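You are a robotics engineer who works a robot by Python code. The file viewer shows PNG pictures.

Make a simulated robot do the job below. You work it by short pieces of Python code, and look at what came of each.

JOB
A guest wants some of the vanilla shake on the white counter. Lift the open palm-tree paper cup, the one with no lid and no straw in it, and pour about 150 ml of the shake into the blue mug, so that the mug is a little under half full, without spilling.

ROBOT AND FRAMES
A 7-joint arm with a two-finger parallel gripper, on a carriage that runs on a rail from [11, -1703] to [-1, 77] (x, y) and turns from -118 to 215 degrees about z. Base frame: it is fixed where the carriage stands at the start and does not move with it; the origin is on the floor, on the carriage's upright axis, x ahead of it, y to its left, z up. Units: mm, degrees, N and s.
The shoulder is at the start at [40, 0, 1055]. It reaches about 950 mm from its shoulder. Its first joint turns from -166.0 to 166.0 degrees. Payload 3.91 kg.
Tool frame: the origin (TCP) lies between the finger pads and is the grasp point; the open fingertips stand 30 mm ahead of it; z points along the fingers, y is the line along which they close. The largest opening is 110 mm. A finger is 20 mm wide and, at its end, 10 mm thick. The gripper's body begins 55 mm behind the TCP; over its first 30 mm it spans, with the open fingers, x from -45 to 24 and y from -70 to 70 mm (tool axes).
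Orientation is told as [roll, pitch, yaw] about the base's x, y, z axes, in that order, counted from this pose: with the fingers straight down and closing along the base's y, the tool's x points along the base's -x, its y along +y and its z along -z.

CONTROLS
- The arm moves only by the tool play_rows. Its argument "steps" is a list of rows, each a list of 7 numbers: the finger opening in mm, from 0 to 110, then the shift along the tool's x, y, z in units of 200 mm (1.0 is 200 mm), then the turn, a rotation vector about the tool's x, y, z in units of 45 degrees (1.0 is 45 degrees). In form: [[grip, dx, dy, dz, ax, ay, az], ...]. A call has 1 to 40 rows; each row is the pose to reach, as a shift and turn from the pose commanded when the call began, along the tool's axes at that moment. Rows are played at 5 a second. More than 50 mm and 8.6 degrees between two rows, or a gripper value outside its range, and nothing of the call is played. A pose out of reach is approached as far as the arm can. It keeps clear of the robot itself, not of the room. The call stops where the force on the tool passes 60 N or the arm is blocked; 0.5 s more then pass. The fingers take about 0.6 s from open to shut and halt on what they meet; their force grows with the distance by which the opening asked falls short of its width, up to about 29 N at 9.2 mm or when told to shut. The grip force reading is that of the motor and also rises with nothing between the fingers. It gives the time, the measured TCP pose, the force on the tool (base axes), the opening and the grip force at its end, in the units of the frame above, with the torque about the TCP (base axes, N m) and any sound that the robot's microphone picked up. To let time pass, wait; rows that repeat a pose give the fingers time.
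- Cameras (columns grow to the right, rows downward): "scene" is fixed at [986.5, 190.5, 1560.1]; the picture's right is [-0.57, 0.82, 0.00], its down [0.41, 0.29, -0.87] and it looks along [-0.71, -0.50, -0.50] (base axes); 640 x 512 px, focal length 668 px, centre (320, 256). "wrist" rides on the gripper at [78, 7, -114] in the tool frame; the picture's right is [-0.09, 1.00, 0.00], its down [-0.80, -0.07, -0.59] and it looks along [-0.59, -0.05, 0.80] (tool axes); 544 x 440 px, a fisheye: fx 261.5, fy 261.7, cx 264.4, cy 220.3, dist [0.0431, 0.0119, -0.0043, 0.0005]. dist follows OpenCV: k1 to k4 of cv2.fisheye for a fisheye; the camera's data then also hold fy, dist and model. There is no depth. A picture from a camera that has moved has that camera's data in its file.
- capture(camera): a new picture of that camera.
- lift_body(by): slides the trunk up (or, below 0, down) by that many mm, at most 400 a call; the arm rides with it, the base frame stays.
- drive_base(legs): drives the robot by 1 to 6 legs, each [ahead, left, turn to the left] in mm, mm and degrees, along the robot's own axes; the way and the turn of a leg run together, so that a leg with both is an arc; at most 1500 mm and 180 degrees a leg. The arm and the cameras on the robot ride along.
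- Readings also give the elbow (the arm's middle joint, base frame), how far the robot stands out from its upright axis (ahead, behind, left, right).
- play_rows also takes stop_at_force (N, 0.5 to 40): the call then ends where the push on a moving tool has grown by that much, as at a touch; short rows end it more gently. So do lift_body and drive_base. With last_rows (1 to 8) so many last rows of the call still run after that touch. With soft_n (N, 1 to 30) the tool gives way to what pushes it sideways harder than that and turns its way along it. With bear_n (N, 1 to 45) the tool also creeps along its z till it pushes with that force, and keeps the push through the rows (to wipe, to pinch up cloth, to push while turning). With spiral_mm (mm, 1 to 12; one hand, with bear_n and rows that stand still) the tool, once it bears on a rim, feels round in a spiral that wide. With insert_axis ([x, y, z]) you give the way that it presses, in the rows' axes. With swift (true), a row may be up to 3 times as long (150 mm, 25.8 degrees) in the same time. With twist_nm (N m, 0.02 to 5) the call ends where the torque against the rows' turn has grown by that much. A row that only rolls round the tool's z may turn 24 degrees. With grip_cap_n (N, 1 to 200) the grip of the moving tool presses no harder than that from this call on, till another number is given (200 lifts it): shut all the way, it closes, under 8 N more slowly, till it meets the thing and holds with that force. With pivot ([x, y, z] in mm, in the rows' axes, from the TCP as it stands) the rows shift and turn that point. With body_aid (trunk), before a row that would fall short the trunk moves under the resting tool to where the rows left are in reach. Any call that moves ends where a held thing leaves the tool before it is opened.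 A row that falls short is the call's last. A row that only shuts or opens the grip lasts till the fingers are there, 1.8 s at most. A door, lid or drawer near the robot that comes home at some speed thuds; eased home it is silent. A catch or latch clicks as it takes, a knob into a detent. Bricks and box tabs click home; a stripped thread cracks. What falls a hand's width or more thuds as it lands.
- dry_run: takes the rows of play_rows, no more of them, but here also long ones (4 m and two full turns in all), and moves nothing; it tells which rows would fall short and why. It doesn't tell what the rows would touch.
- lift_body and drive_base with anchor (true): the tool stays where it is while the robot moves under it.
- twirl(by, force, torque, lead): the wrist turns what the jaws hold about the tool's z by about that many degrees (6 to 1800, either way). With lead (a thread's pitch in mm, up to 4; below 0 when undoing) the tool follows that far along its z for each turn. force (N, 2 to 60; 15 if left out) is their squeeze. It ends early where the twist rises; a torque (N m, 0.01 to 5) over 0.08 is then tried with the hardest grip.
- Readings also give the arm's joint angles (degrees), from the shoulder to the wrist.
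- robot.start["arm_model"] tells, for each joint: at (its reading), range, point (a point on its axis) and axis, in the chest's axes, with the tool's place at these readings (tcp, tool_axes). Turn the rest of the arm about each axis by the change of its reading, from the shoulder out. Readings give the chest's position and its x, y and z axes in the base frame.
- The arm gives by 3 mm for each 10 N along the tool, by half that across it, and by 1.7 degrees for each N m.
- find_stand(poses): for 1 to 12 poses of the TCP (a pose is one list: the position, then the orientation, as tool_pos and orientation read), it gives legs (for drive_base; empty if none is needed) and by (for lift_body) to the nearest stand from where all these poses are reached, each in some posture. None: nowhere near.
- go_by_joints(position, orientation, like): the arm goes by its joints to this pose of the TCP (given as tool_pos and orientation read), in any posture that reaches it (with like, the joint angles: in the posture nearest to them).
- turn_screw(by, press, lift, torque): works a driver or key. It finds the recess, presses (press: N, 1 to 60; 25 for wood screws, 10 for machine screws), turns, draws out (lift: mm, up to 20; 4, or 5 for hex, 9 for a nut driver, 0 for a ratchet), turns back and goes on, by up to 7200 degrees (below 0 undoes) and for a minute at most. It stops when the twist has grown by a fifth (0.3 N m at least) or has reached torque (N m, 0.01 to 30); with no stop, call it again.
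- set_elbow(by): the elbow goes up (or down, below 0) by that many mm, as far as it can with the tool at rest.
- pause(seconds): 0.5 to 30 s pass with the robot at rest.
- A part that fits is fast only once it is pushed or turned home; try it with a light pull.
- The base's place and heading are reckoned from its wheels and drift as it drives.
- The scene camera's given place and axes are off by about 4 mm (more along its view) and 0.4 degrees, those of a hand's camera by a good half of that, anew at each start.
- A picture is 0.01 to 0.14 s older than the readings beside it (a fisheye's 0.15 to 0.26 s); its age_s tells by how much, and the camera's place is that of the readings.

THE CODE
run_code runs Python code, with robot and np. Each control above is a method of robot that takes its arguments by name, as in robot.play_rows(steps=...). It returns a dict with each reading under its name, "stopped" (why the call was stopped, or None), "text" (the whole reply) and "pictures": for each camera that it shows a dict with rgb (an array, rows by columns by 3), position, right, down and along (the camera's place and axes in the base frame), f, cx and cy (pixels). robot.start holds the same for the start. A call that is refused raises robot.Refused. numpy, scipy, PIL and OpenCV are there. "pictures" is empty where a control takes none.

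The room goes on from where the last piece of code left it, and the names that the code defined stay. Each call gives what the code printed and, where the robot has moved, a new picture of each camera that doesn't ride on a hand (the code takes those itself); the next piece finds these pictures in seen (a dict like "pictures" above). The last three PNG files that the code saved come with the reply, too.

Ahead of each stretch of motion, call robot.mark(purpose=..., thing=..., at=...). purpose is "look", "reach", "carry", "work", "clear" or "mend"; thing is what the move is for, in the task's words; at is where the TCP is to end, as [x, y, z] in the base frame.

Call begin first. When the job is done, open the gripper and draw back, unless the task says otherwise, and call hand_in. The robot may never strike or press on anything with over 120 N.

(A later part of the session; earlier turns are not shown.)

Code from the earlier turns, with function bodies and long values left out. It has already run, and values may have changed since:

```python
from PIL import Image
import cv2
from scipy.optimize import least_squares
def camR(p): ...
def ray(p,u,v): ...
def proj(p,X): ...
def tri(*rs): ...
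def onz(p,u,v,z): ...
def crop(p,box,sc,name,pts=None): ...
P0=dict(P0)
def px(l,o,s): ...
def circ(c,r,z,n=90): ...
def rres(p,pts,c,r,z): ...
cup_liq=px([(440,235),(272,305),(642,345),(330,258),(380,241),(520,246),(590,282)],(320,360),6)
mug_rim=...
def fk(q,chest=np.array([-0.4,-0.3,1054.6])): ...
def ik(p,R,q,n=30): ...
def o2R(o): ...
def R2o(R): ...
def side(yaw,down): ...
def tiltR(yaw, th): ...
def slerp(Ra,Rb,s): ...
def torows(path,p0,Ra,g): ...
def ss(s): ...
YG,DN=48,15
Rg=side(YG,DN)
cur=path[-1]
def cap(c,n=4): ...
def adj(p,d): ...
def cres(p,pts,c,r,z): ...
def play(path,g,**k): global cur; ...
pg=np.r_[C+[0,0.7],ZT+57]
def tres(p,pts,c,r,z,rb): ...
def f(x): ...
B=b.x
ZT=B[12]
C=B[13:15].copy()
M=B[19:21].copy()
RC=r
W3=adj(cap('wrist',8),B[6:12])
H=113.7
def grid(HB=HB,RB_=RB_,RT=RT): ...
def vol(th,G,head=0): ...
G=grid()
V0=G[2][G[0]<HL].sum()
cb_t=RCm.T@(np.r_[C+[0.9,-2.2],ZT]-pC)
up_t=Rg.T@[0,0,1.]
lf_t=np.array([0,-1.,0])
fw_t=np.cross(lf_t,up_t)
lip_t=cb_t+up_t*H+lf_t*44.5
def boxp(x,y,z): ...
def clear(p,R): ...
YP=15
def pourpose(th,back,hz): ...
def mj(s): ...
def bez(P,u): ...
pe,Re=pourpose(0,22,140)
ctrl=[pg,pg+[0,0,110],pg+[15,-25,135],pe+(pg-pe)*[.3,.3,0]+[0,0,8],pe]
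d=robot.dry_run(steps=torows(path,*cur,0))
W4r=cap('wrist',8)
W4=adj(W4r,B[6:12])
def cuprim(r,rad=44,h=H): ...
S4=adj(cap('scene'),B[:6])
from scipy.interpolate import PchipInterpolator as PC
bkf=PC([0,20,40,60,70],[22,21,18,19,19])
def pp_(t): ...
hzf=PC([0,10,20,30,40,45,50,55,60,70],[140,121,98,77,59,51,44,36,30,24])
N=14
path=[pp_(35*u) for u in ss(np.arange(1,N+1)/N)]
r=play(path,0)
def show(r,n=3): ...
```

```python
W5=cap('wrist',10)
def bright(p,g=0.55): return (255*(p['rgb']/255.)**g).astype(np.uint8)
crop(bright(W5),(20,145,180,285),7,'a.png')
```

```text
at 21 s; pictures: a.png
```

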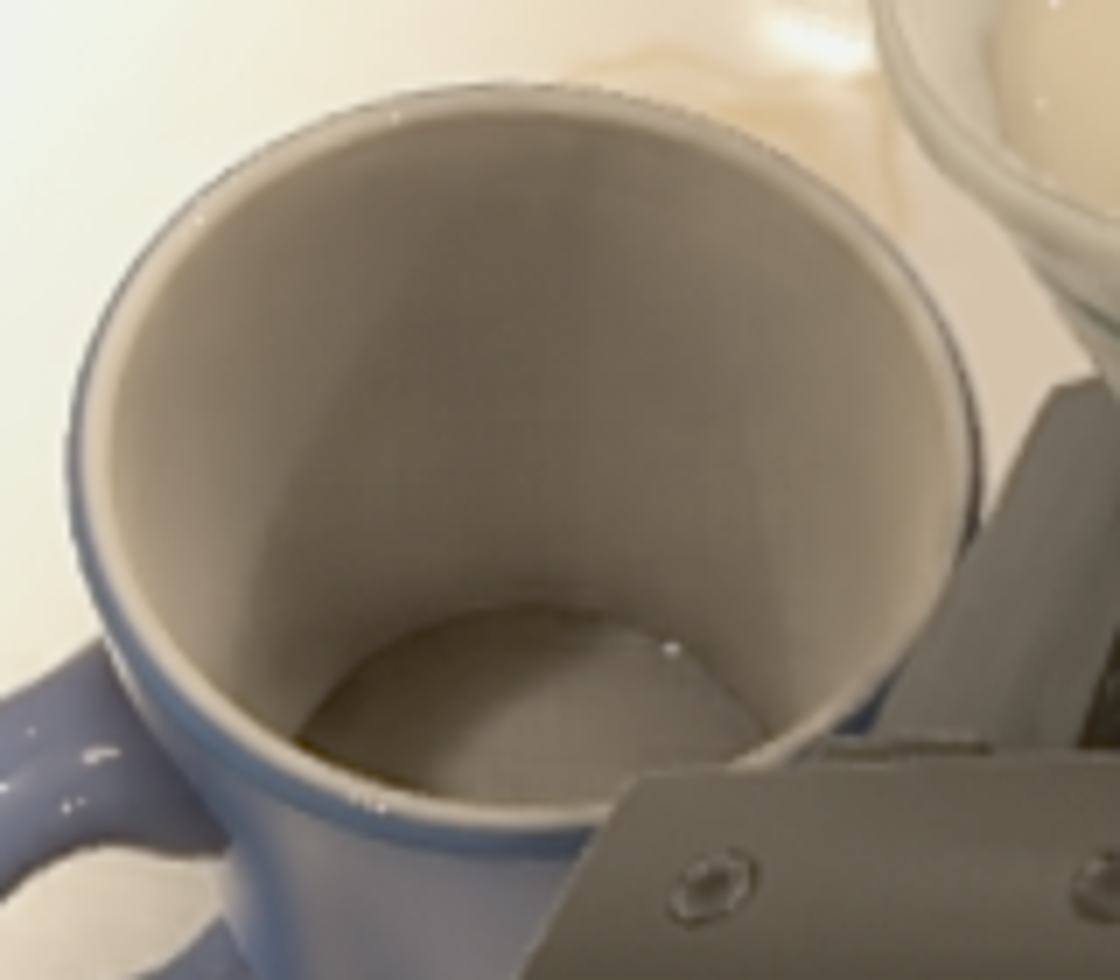

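```python
Wm=adj(W5,B[6:12]);Sm=adj(P0,B[:6])
o_=px([(66,450),(95,325),(190,198),(330,112),(510,80),(680,105),(820,180),(935,305),(985,470),(85,570)],(20,145),7)
t_=px([(80,460),(103,328),(195,204),(332,117),(510,86),(680,110),(817,186),(927,312),(969,470),(110,610),(200,720),(350,797),(500,828),(590,822),(850,718)],(20,145),7)
i_=px([(109,460),(135,335),(220,222),(345,140),(510,112),(670,135),(800,207),(900,325),(947,470),(135,600),(220,705),(360,777),(500,803),(590,800),(830,705)],(20,145),7)
f_=px([(298,735),(350,670),(440,620),(535,604),(630,620),(710,668),(768,730)],(20,145),7)
def f(x):
    c=x[:2];zr=x[2]
    return tres(Wm,o_,c,x[3],zr-x[4],x[4])+rres(Wm,t_,c,x[3],zr)+tres(Wm,i_[[0,8,9,10,11,12,13,14]],c,x[3],zr-x[4],x[4])+tres(Sm,mug_rim[:7],c,x[3],zr-x[4],x[4])+rres(Sm,mug_rim[7:],c,x[3],zr)+rres(Wm,f_,c,x[5],x[6])
b=least_squares(f,[634,-326,1016,37.5,2,34,928]);MB=b.x;print(MB.round(1),b.fun.round(1),M,ZT)
ri=MB[3]-MB[4];print('cap',np.pi*ri**2*(MB[2]-MB[6])/1000)
```

```text
[ 633.4 -325.3 1016.8   38.6    1.6   33.8  929.3] [ 0.1  0.2  0.1  0.2  0.1  0.1 -0.3 -0.3  0.1 -0.1  0.2  0.4  0.1  0.3
 -0.1  0.1 -0.5 -0.5 -0.   1.   0.8  0.1  0.3  0.1  0.6  0.3  0.1 -0.3
 -0.1  0.5  0.7  0.6  0.1  0.7 -0.1 -0.9  0.4 -0.2 -0.4 -0.6  0.4  0.9
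 -0.1 -1.2 -0.1  0.1 -0.1  0.   0.2 -0.2  0.2] [ 632.69649159 -327.50627239] 921.1984874887067
cap 375.49025217126547
at 21 s; pictures: none, as the robot has not moved
```

```python
M=np.array([633.4,-325.8])
N=22
path=[pp_(35+22*(0.5*u+0.5*ss(u))) for u in np.arange(1,N+1)/N]
r=play(path,0);RF=r
W6,S6=show(r,1)
```

```text
time: 25.8
tool_pos: [654.5, -413.9, 1053.2]
orientation: [80.3, 31.8, -92.9]
contact_force: [-0.3, 0.1, -1.5]
moment: [0.04, 0.01, -0.01]
opening: 75.3
grasp_force: 9.0
joint angles: [45.8, 45.3, 0.1, 86.8, 114.6, 53.9, -15.0]
elbow: [245.3, -212.6, 1295.8]
joints allow a turn about the tool's z of: [190.0, -200.0]
trunk travel left (down, up): [-500.0, 90.0]
robot x, y, heading: [2.7, 0.7, -0.1]
stands out: [691.0, 209.0, 288.0, 1914.0]
chest position: [-0.3, -0.4, 1054.5]
chest axes: [[1.0, 0.0, -0.0001], [0.0, 1.0, 0.0001], [0.0001, -0.0001, 1.0]]
cmd [ 654.8 -412.6 1054. ] [ 80.5  31.7 -92.7]
lip rel mug [  4.7 -19.5  32.6] tilt 56.9
at 26 s; pictures: scene, w.png, s.png
```

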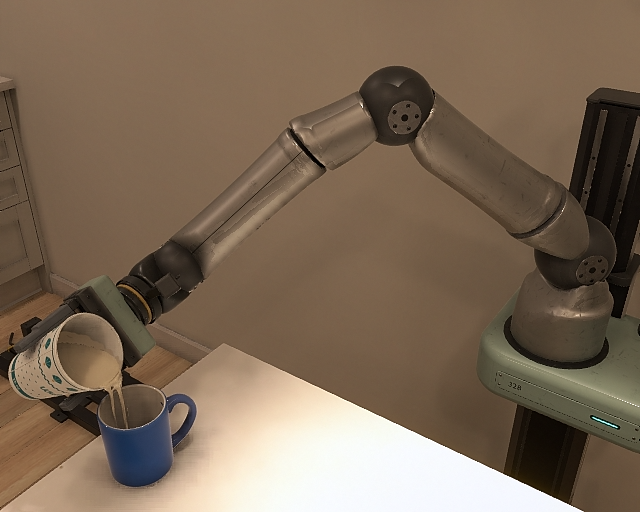

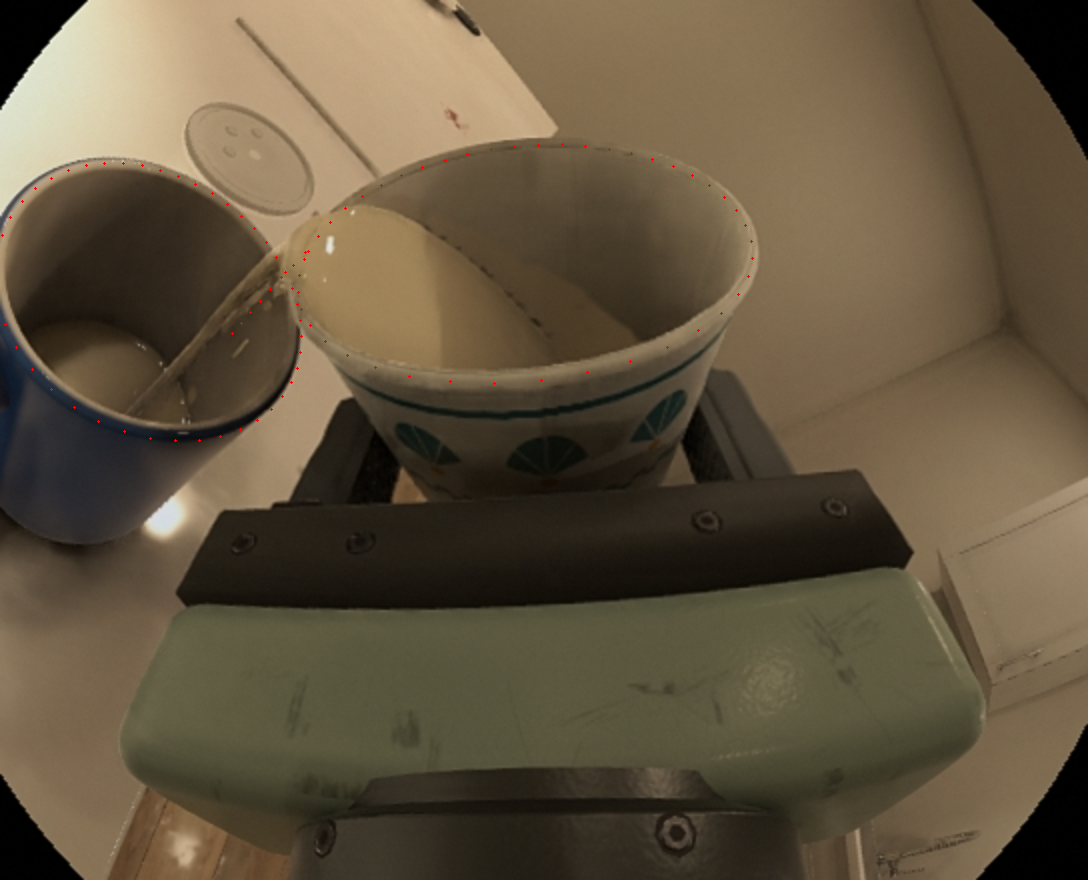

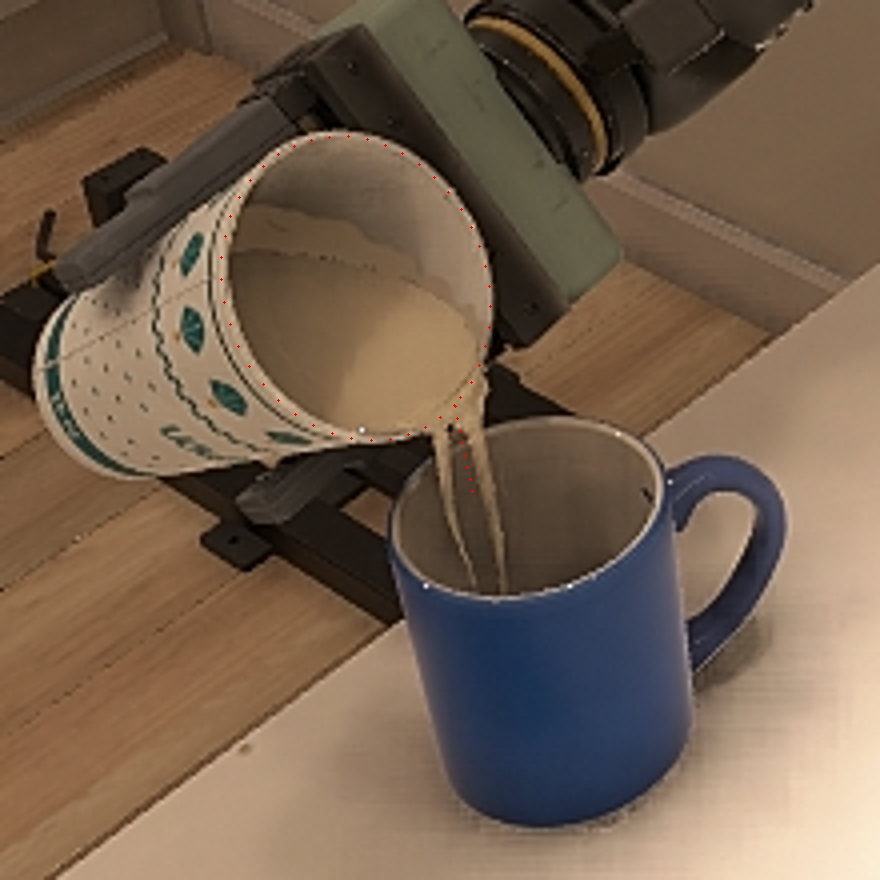

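```python
Wq=adj(W6,B[6:12])
rimp=px([(105,158),(40,178),(0,245),(190,182),(260,242),(298,335),(275,390),(180,431),(80,398),(20,345)],(0,0),2)
def fitc(P):
    A=np.c_[2*P,np.ones(len(P))];x=np.linalg.lstsq(A,(P**2).sum(1),rcond=None)[0];return x[:2],np.sqrt(x[2]+x[:2]@x[:2])
c_,r_=fitc(np.array([onz(Wq,u,v,1016.8)[:2] for u,v in rimp]));print(c_,r_)
def lev(W,u,v,c,ri):
    o,d=ray(W,u,v);a=d[:2]@d[:2];w=o[:2]-c;b_=w@d[:2];t=(-b_+np.sqrt(b_*b_-a*(w@w-ri*ri)))/a;return o[2]+t*d[2]
for ri in(35,36.3):print([round(lev(Wq,u,v,c_,ri),1) for u,v in px([(35,330),(80,320),(130,333),(160,357),(186,410)],(0,0),2)])
Image.fromarray(bright({'rgb':W6['rgb'][70:230,0:200]})).resize((1000,800),Image.BILINEAR).save('a.png',compress_level=0)
```

```text
[ 632.258129   -324.42706083] 37.822149670726574
[np.float64(945.3), np.float64(946.6), np.float64(947.7), np.float64(947.8), np.float64(947.3)]
[np.float64(942.7), np.float64(944.7), np.float64(946.0), np.float64(946.0), np.float64(944.7)]
at 26 s; pictures: a.png
```

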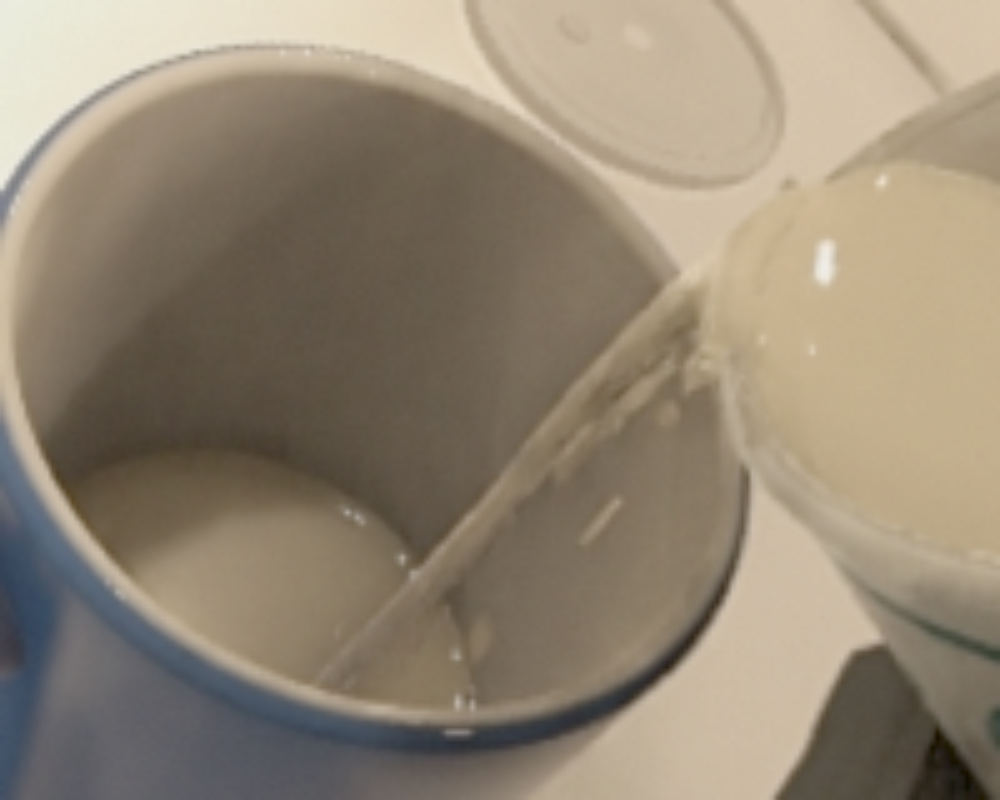

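```python
path=[pp_(t) for t in(58.3,59.8,61.3,62.6,63.5)]
r=play(path,0);RG_=r
W7=robot.capture(camera='wrist')['pictures']['wrist'];Wq=adj(W7,B[6:12]);print(W7['age_s'])
a=cv2.resize(bright({'rgb':W7['rgb'][40:220,0:200]}),None,fx=5,fy=5)
for z,col in((950,(255,0,0)),(960,(0,255,0)),(970,(0,0,255)),(1016.8,(255,255,0))):
    for u,v in proj(Wq,circ(c_,35.7 if z<1000 else r_,z,50)): cv2.circle(a,(int((u+.5)*5),int((v+.5-40)*5)),2,col,-1)
Image.fromarray(a).save('a.png',compress_level=0)
```

```text
time: 30.5
tool_pos: [653.6, -411.7, 1054.7]
orientation: [82.5, 25.7, -91.9]
contact_force: [-0.3, -0.9, -1.6]
moment: [0.01, 0.0, 0.01]
opening: 75.2
grasp_force: 9.0
joint angles: [45.3, 45.1, -0.3, 87.8, 117.4, 55.0, -23.1]
elbow: [248.2, -211.1, 1295.1]
joints allow a turn about the tool's z of: [200.0, -190.0]
trunk travel left (down, up): [-500.0, 90.0]
robot x, y, heading: [2.7, 0.7, -0.1]
stands out: [689.0, 209.0, 288.0, 1914.0]
chest position: [-0.3, -0.3, 1054.5]
chest axes: [[1.0, 0.0, -0.0001], [0.0, 1.0, 0.0], [0.0001, 0.0, 1.0]]
cmd [ 654.6 -411.6 1055.9] [ 82.6  25.5 -91.7]
0.17
at 31 s; pictures: scene, a.png
```

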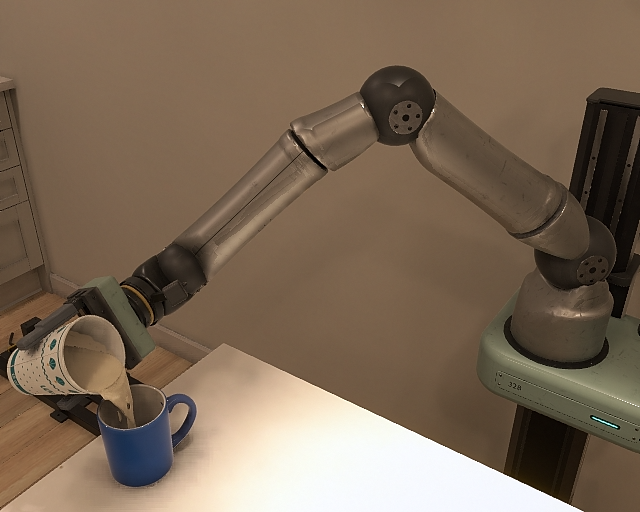

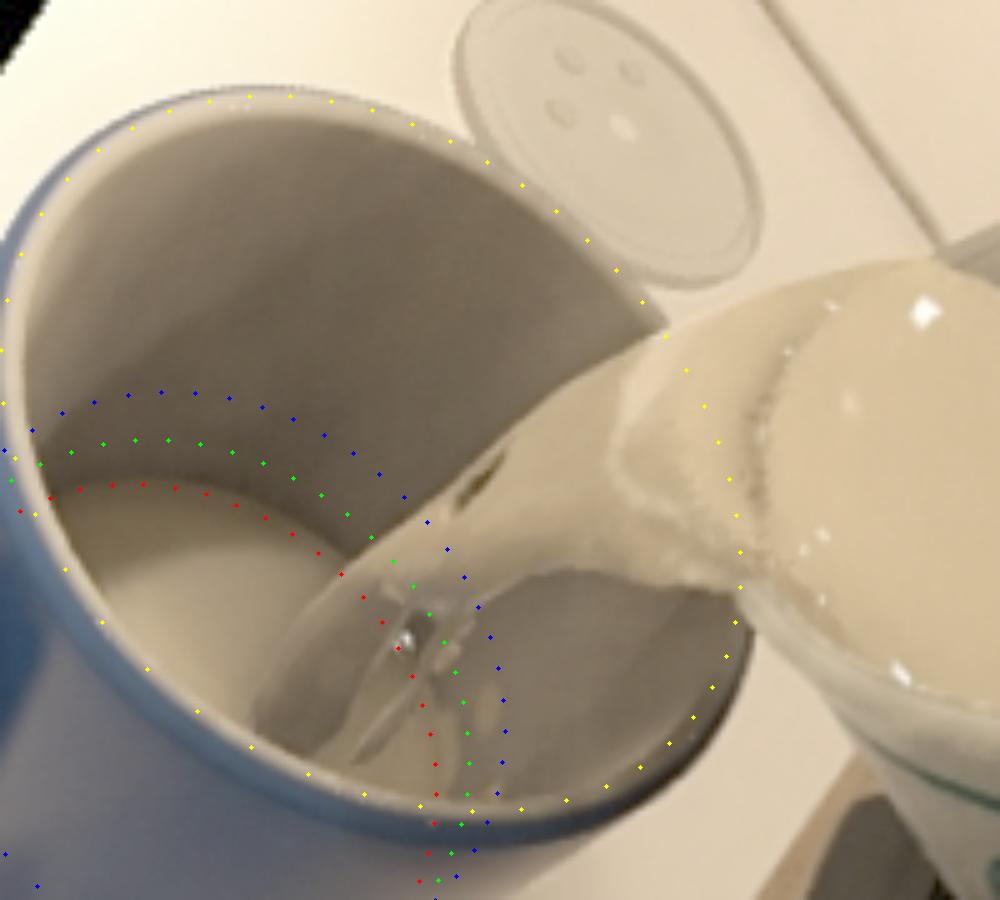

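```python
r=robot.pause(seconds=1);print(r['time'],r['mean force'])
W8=robot.capture(camera='wrist')['pictures']['wrist'];Wq=adj(W8,B[6:12])
a=cv2.resize(bright({'rgb':W8['rgb'][40:220,0:200]}),None,fx=5,fy=5)
for z,col in((950,(255,0,0)),(960,(0,255,0)),(970,(0,0,255)),(1016.8,(255,255,0))):
    for u,v in proj(Wq,circ(c_,35.7 if z<1000 else r_,z,50)): cv2.circle(a,(int((u+.5)*5),int((v+.5-40)*5)),2,col,-1)
Image.fromarray(a).save('a.png',compress_level=0)
S8=robot.capture(camera='scene')['pictures']['scene']
Image.fromarray(cv2.resize(S8['rgb'][290:512,0:220],None,fx=4,fy=4,interpolation=cv2.INTER_CUBIC)).save('s.png',compress_level=0)
```

```text
35.1 [-0.14, 0.04, -1.21]
at 35 s; pictures: scene, a.png, s.png
```

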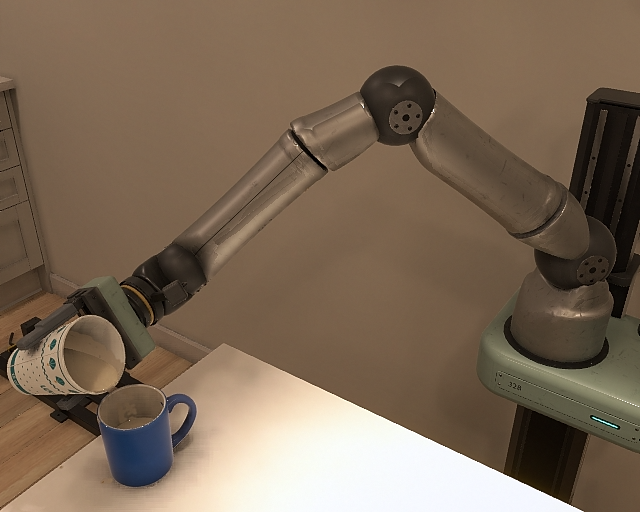

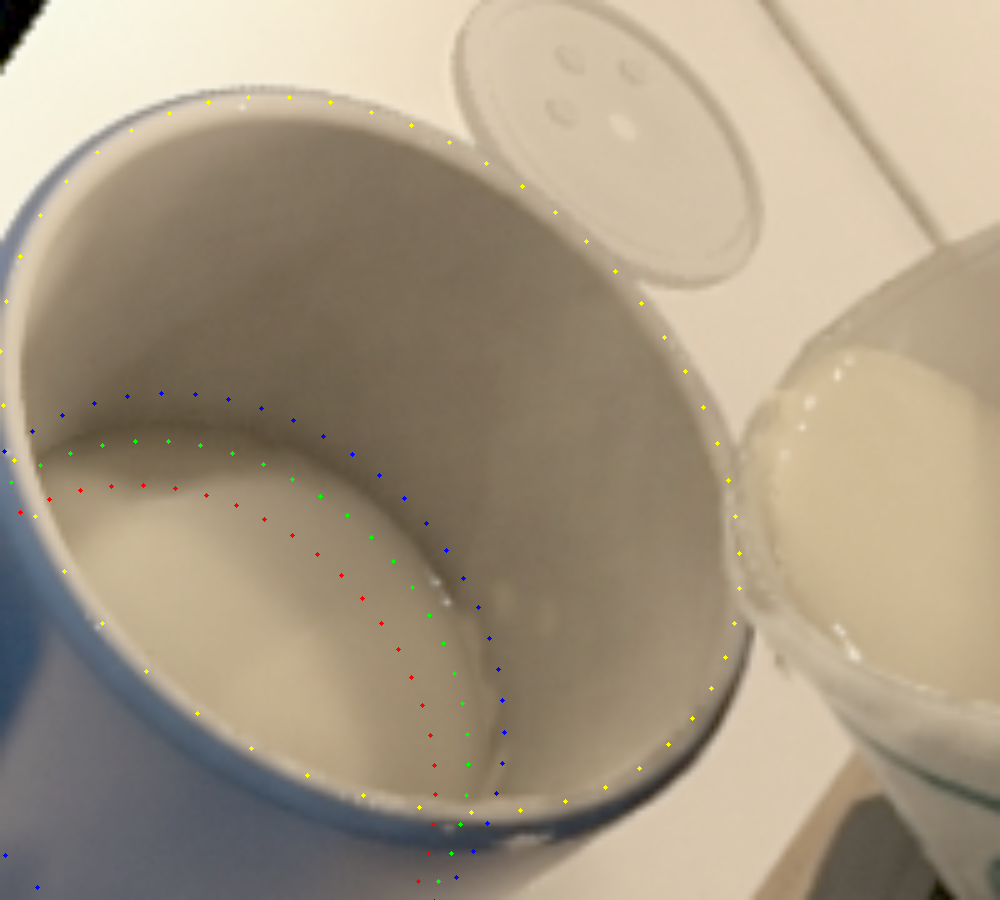

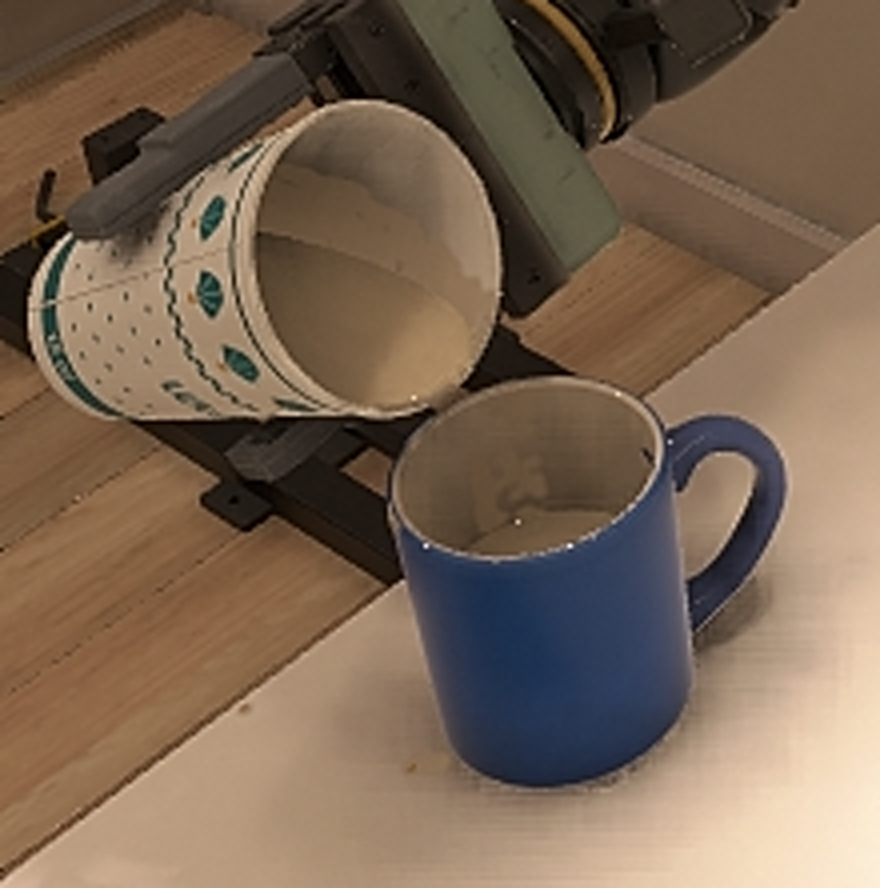

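```python
rimp=px([(270,90),(160,108),(70,170),(10,270),(400,110),(520,172),(620,252),(700,360),(745,630),(715,715),(650,780),(560,815),(450,818),(330,787),(200,712),(100,620),(30,505)],(0,40),5)
c2,r2=fitc(np.array([onz(Wq,u,v,1016.8)[:2] for u,v in rimp]));print(c2,r2)
lp=px([(45,455),(100,432),(170,425),(250,438),(330,475),(400,535),(455,605),(487,690),(487,770)],(0,40),5)
b=least_squares(lambda x:rres(Wq,lp,c2,x[0],x[1]),[36,965]);print(b.x,b.fun.round(1))
for ri in(35,35.7,36.4):
    zs=np.array([lev(Wq,u,v,c2,ri) for u,v in lp]);print(ri,zs.round(1),np.pi*ri**2*(zs.mean()-928)/1000)
Sq=adj(S8,B[:6])
print([round(lev(Sq,u,v,B[19:21],35.7)-(ZT+94)+1016.8,1) for u,v in px([(472,548),(510,522),(560,510),(610,515)],(0,290),4)])
W5a=adj(W5,B[6:12]);c5,r5=fitc(np.array([onz(W5a,u,v,1016.8)[:2] for u,v in t_]));print(c5,r5)
b=least_squares(lambda x:rres(W5a,f_,c5,x[0],x[1]),[36,928]);print('floor',b.x,b.fun.round(1))
print('cup model',[round(V0-vol(63.3,G,h)) for h in(0,1,2,3)])
```

```text
[ 633.72000588 -324.71279327] 39.14349760113623
[ 35.64989094 963.34150203] [-0.3 -0.1 -0.3 -0.3 -0.2 -0.3  0.6  0.8  0. ]
35 [964.3 964.3 963.8 963.8 963.8 963.7 964.9 965.6 964.8] 139.84941167604086
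35.7 [962.6 963.  962.8 962.9 963.  963.  964.  964.5 963.3] 141.1417444614659
36.4 [961.  961.8 961.8 962.1 962.3 962.2 963.2 963.5 961.9] 142.28390248837763
[np.float64(964.2), np.float64(965.7), np.float64(965.3), np.float64(964.0)]
[ 632.97710758 -325.18588404] 38.71024310682828
floor [ 33.66777411 929.96342797] [-0.4 -0.2 -0.2  0.   0.3  0.   0.4]
cup model [176, 169, 161, 154]
at 35 s; pictures: none, as the robot has not moved
```

```python
N=14
path=[pp_(63.5*(1-u)) for u in ss(np.arange(1,N+1)/N)]
pe2=path[-1][0];pd_=pg+[0,0,-0.3]
ctrl=[pd_,pd_+[0,0,110],pd_+[15,-25,135],pe2+(pd_-pe2)*[.3,.3,0]+[0,0,8],pe2]
N=25
path+=[(bez(ctrl,u),side(YG+(YP-YG)*ss((u-.1)/.9),DN)) for u in (1-ss(np.arange(1,N+1)/N))**1.2]
print([p.round(1) for p,R in path[-4:]]);print(min(min(clear(p,R).values()) for p,R in path[:-6]))
d=robot.dry_run(steps=torows(path,*cur,0));print(d['text']);assert 'every row' in d['text']
robot.mark(purpose='carry',thing='open palm-tree paper cup back to its place on the counter',at=[float(v) for v in pd_])
r=play(path,0);RH=r
W9=adj(cap('wrist'),B[6:12]);crop(W9,(0,0,544,440),2,'w.png',proj(W9,cuprim(r)[::2]))
crop(cap('scene'),(300,340,480,512),5,'s.png')
```

```text
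[array([465.5, -68.4, 988. ]), array([465.5, -68.3, 982.6]), array([465.5, -68.3, 979.8]), array([465.5, -68.3, 979. ])]
8.3
every row is in reach
time: 43.0
tool_pos: [465.7, -71.1, 978.6]
orientation: [-0.3, 74.9, -132.3]
contact_force: [0.1, -1.1, 0.2]
moment: [0.0, -0.07, 0.0]
opening: 75.2
grasp_force: 8.5
joint angles: [43.7, 30.2, 8.0, 132.8, 89.2, 70.2, 18.0]
elbow: [205.0, -150.8, 1363.7]
joints allow a turn about the tool's z of: [150.0, -190.0]
trunk travel left (down, up): [-500.0, 90.0]
robot x, y, heading: [2.7, 0.7, -0.1]
stands out: [523.0, 209.0, 288.0, 1914.0]
chest position: [-0.4, -0.4, 1054.5]
chest axes: [[1.0, 0.0, 0.0], [0.0, 1.0, 0.0001], [0.0, -0.0001, 1.0]]
cmd [465.5 -68.3 979. ] [   0.   75. -132.]
at 43 s; pictures: scene, w.png, s.png
```

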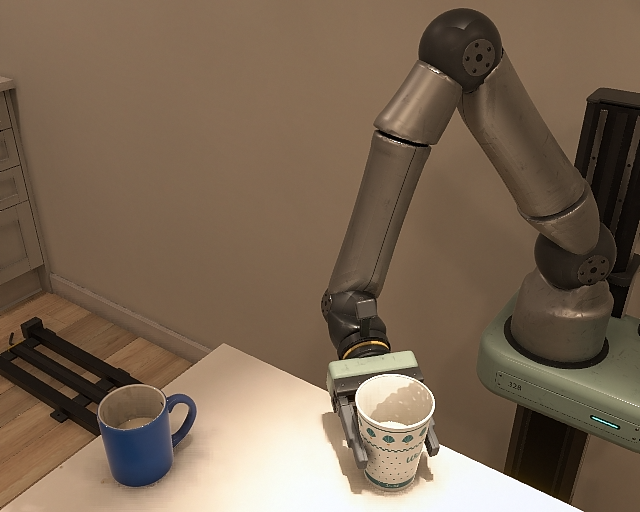

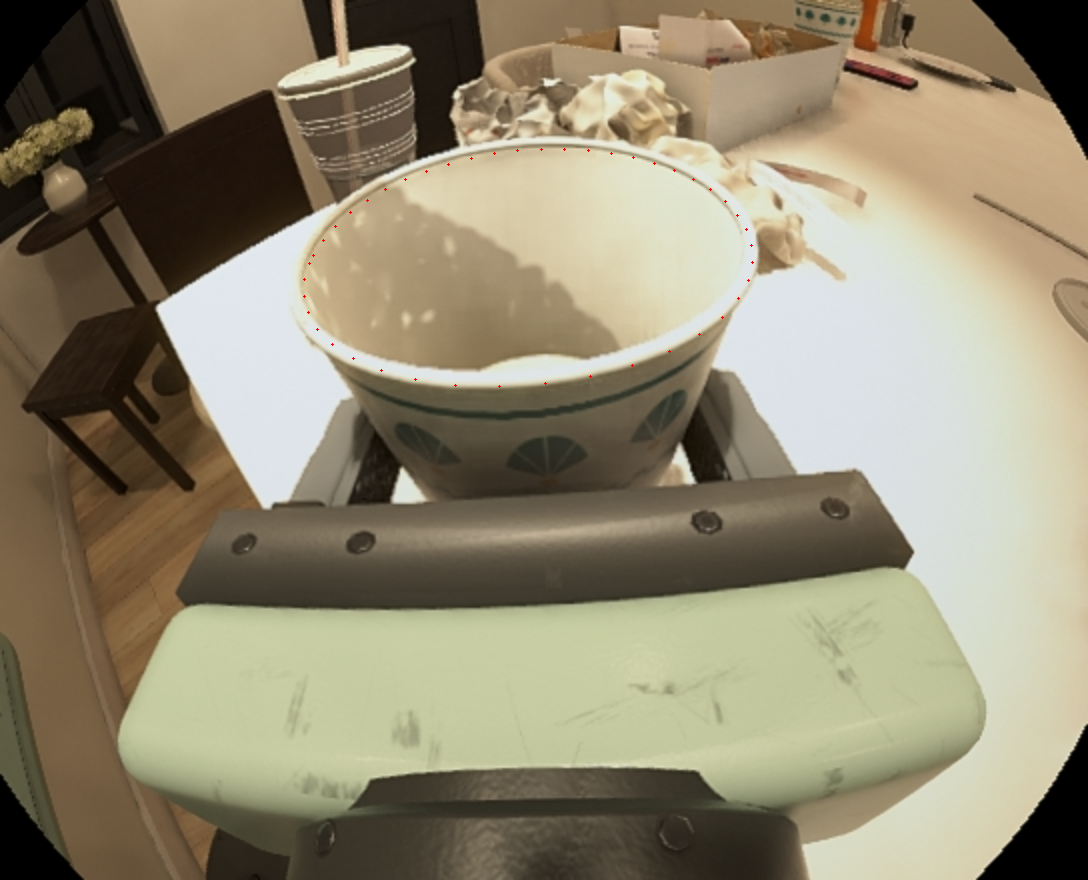

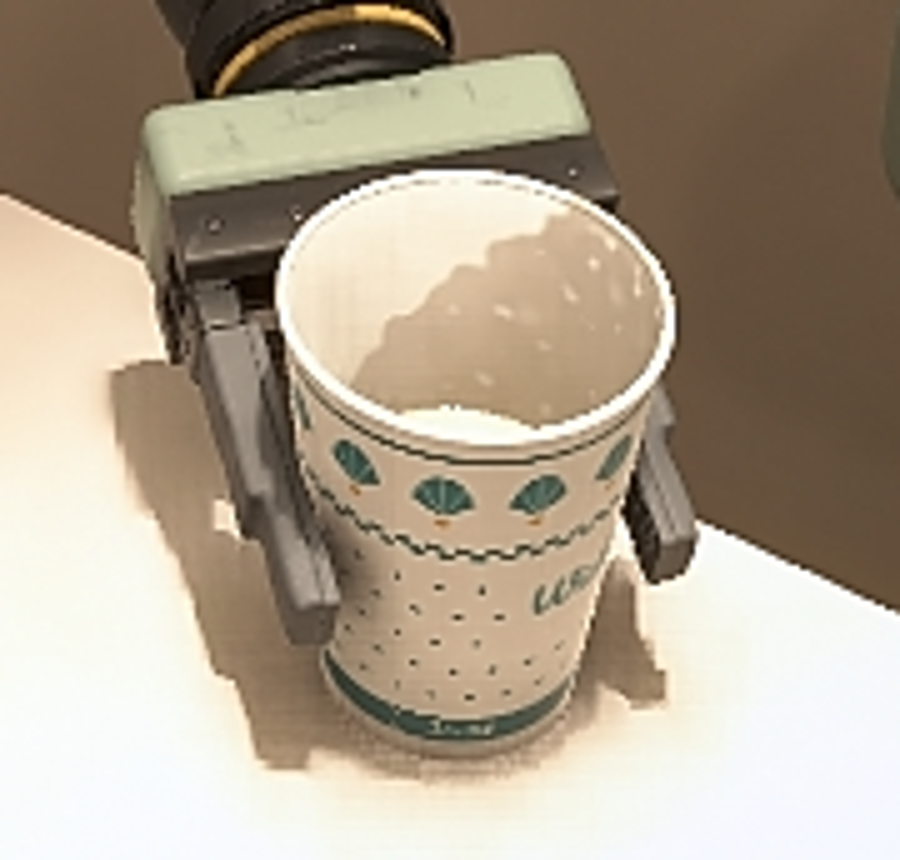

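```python
def cuplev(W,u,v,c):
    o,d=ray(W,u,v)
    for h in np.arange(105,0,-.1):
        X=o+d*(ZT+h-o[2])/d[2]
        if np.linalg.norm(X[:2]-c)>31.1+11.7*h/H and (X[:2]-c)@d[:2]>0: return h
cc=cuprim(RH).mean(0)[:2];c0=cuprim(RC).mean(0)[:2]
for h0,h1 in[(cuplev(W3,269.5,129,c0),cuplev(W9,269.5,176.5,cc)),(cuplev(Sm,*cup_liq[0],C),cuplev(Sm,390.5,420.9,C+[-.5,-3]))]:
    print(h0,h1,G[2][(G[0]<h0)&(G[0]>h1)].sum())
```

```text
80.50000000000139 47.0000000000033 149.36837656905013
80.4000000000014 45.30000000000339 156.43255927132597
at 43 s; pictures: none, as the robot has not moved
```

```python
hdir=np.r_[Rg[:2,2]/np.linalg.norm(Rg[:2,2]),0];pa=cur[0];pend=pa-hdir*145+[0,0,85]
N=10
path=[(pa,Rg)]*2+[(bez([pa,pa-hdir*100+[0,0,8],pend],u),Rg) for u in ss(np.arange(1,N+1)/N)]
d=robot.dry_run(steps=torows(path,*cur,110));print(d['text']);assert 'every row' in d['text']
robot.mark(purpose='clear',thing='open palm-tree paper cup',at=[float(v) for v in pend])
r=play(path,[92]+[110]*11)
crop(cap('wrist'),(0,0,544,440),2,'w.png');crop(cap('scene',6),(0,340,480,512),3,'s.png')
```

```text
every row is in reach
time: 45.9
tool_pos: [367.2, -178.0, 1065.1]
orientation: [0.0, 74.9, -132.1]
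contact_force: [-1.1, 0.7, 0.2]
moment: [-0.01, -0.03, 0.02]
opening: 110.0
grasp_force: 0.1
joint angles: [56.7, 18.5, -2.6, 129.6, 68.0, 86.6, 30.2]
elbow: [121.0, -132.2, 1402.2]
joints allow a turn about the tool's z of: [140.0, -200.0]
trunk travel left (down, up): [-500.0, 90.0]
robot x, y, heading: [2.7, 0.7, -0.1]
stands out: [437.0, 209.0, 288.0, 1914.0]
chest position: [-0.5, -0.3, 1054.5]
chest axes: [[1.0, 0.0, 0.0001], [0.0, 1.0, 0.0], [-0.0001, 0.0, 1.0]]
cmd [ 368.4 -176.  1064. ] [   0.   75. -132.]
at 46 s; pictures: scene, w.png, s.png
```

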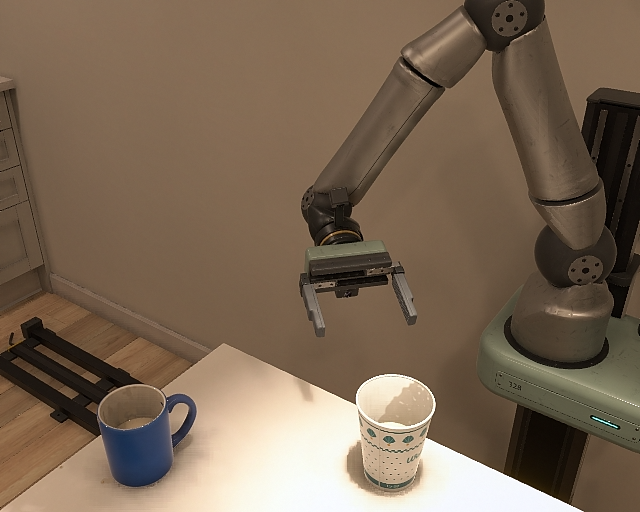

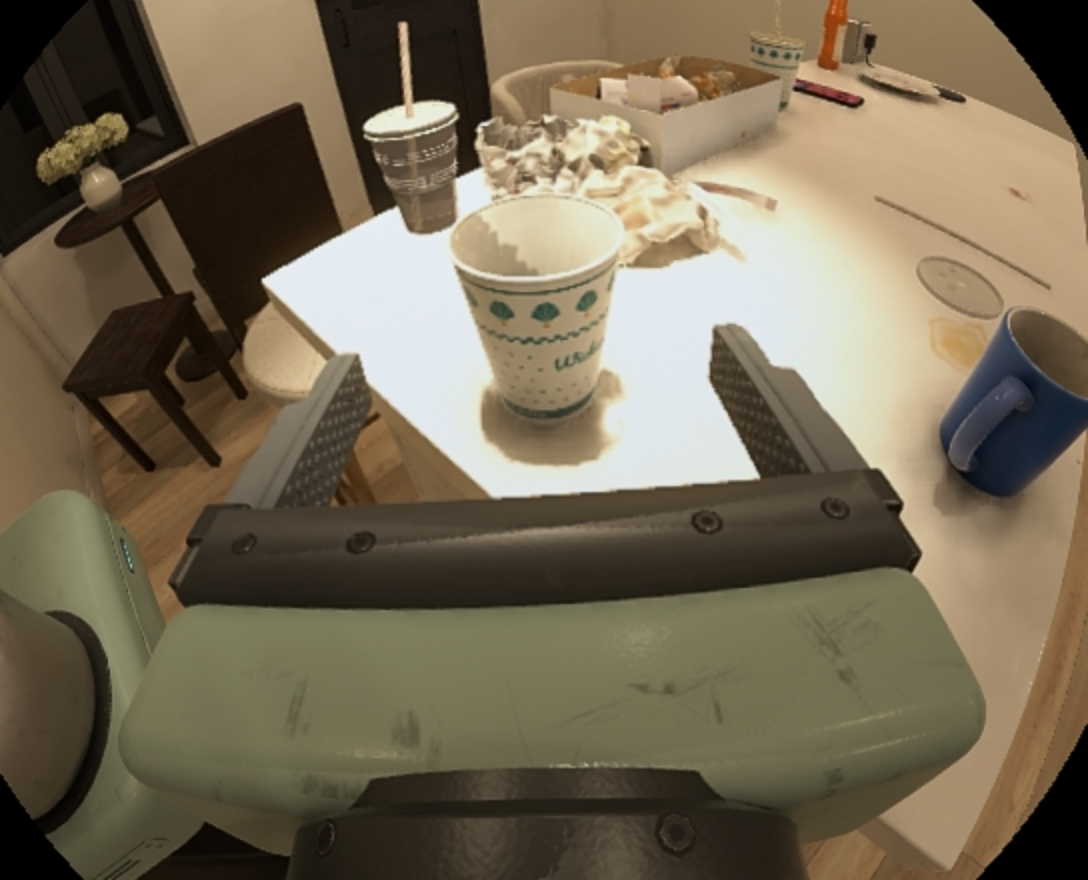

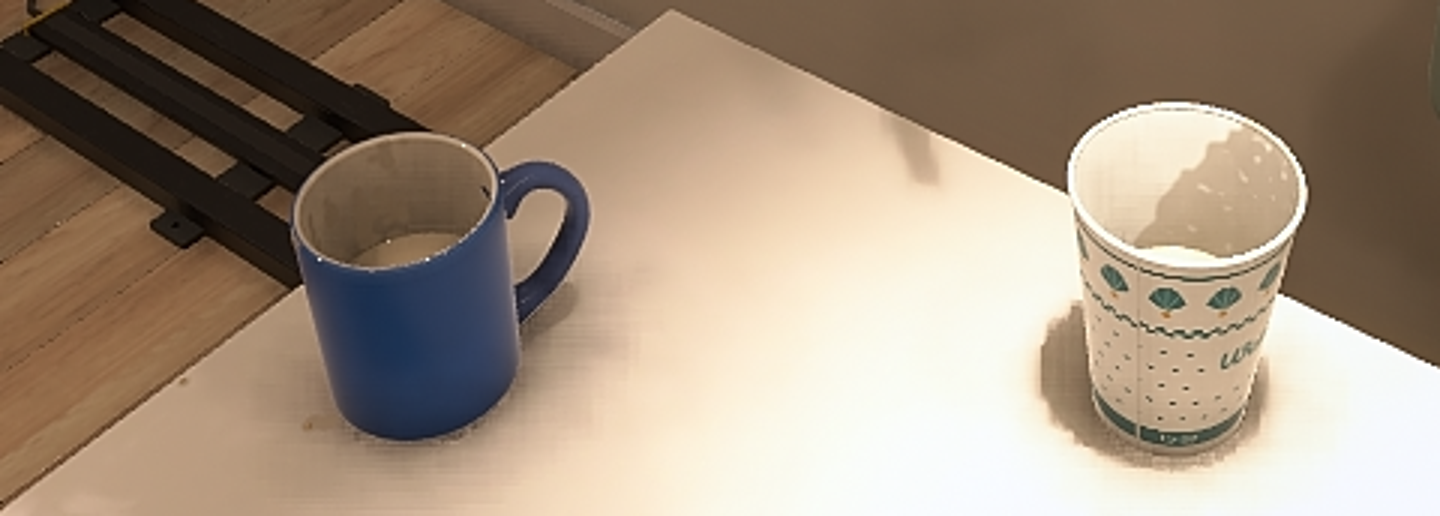

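Request:
hand_in()

```text
Handed in.
```

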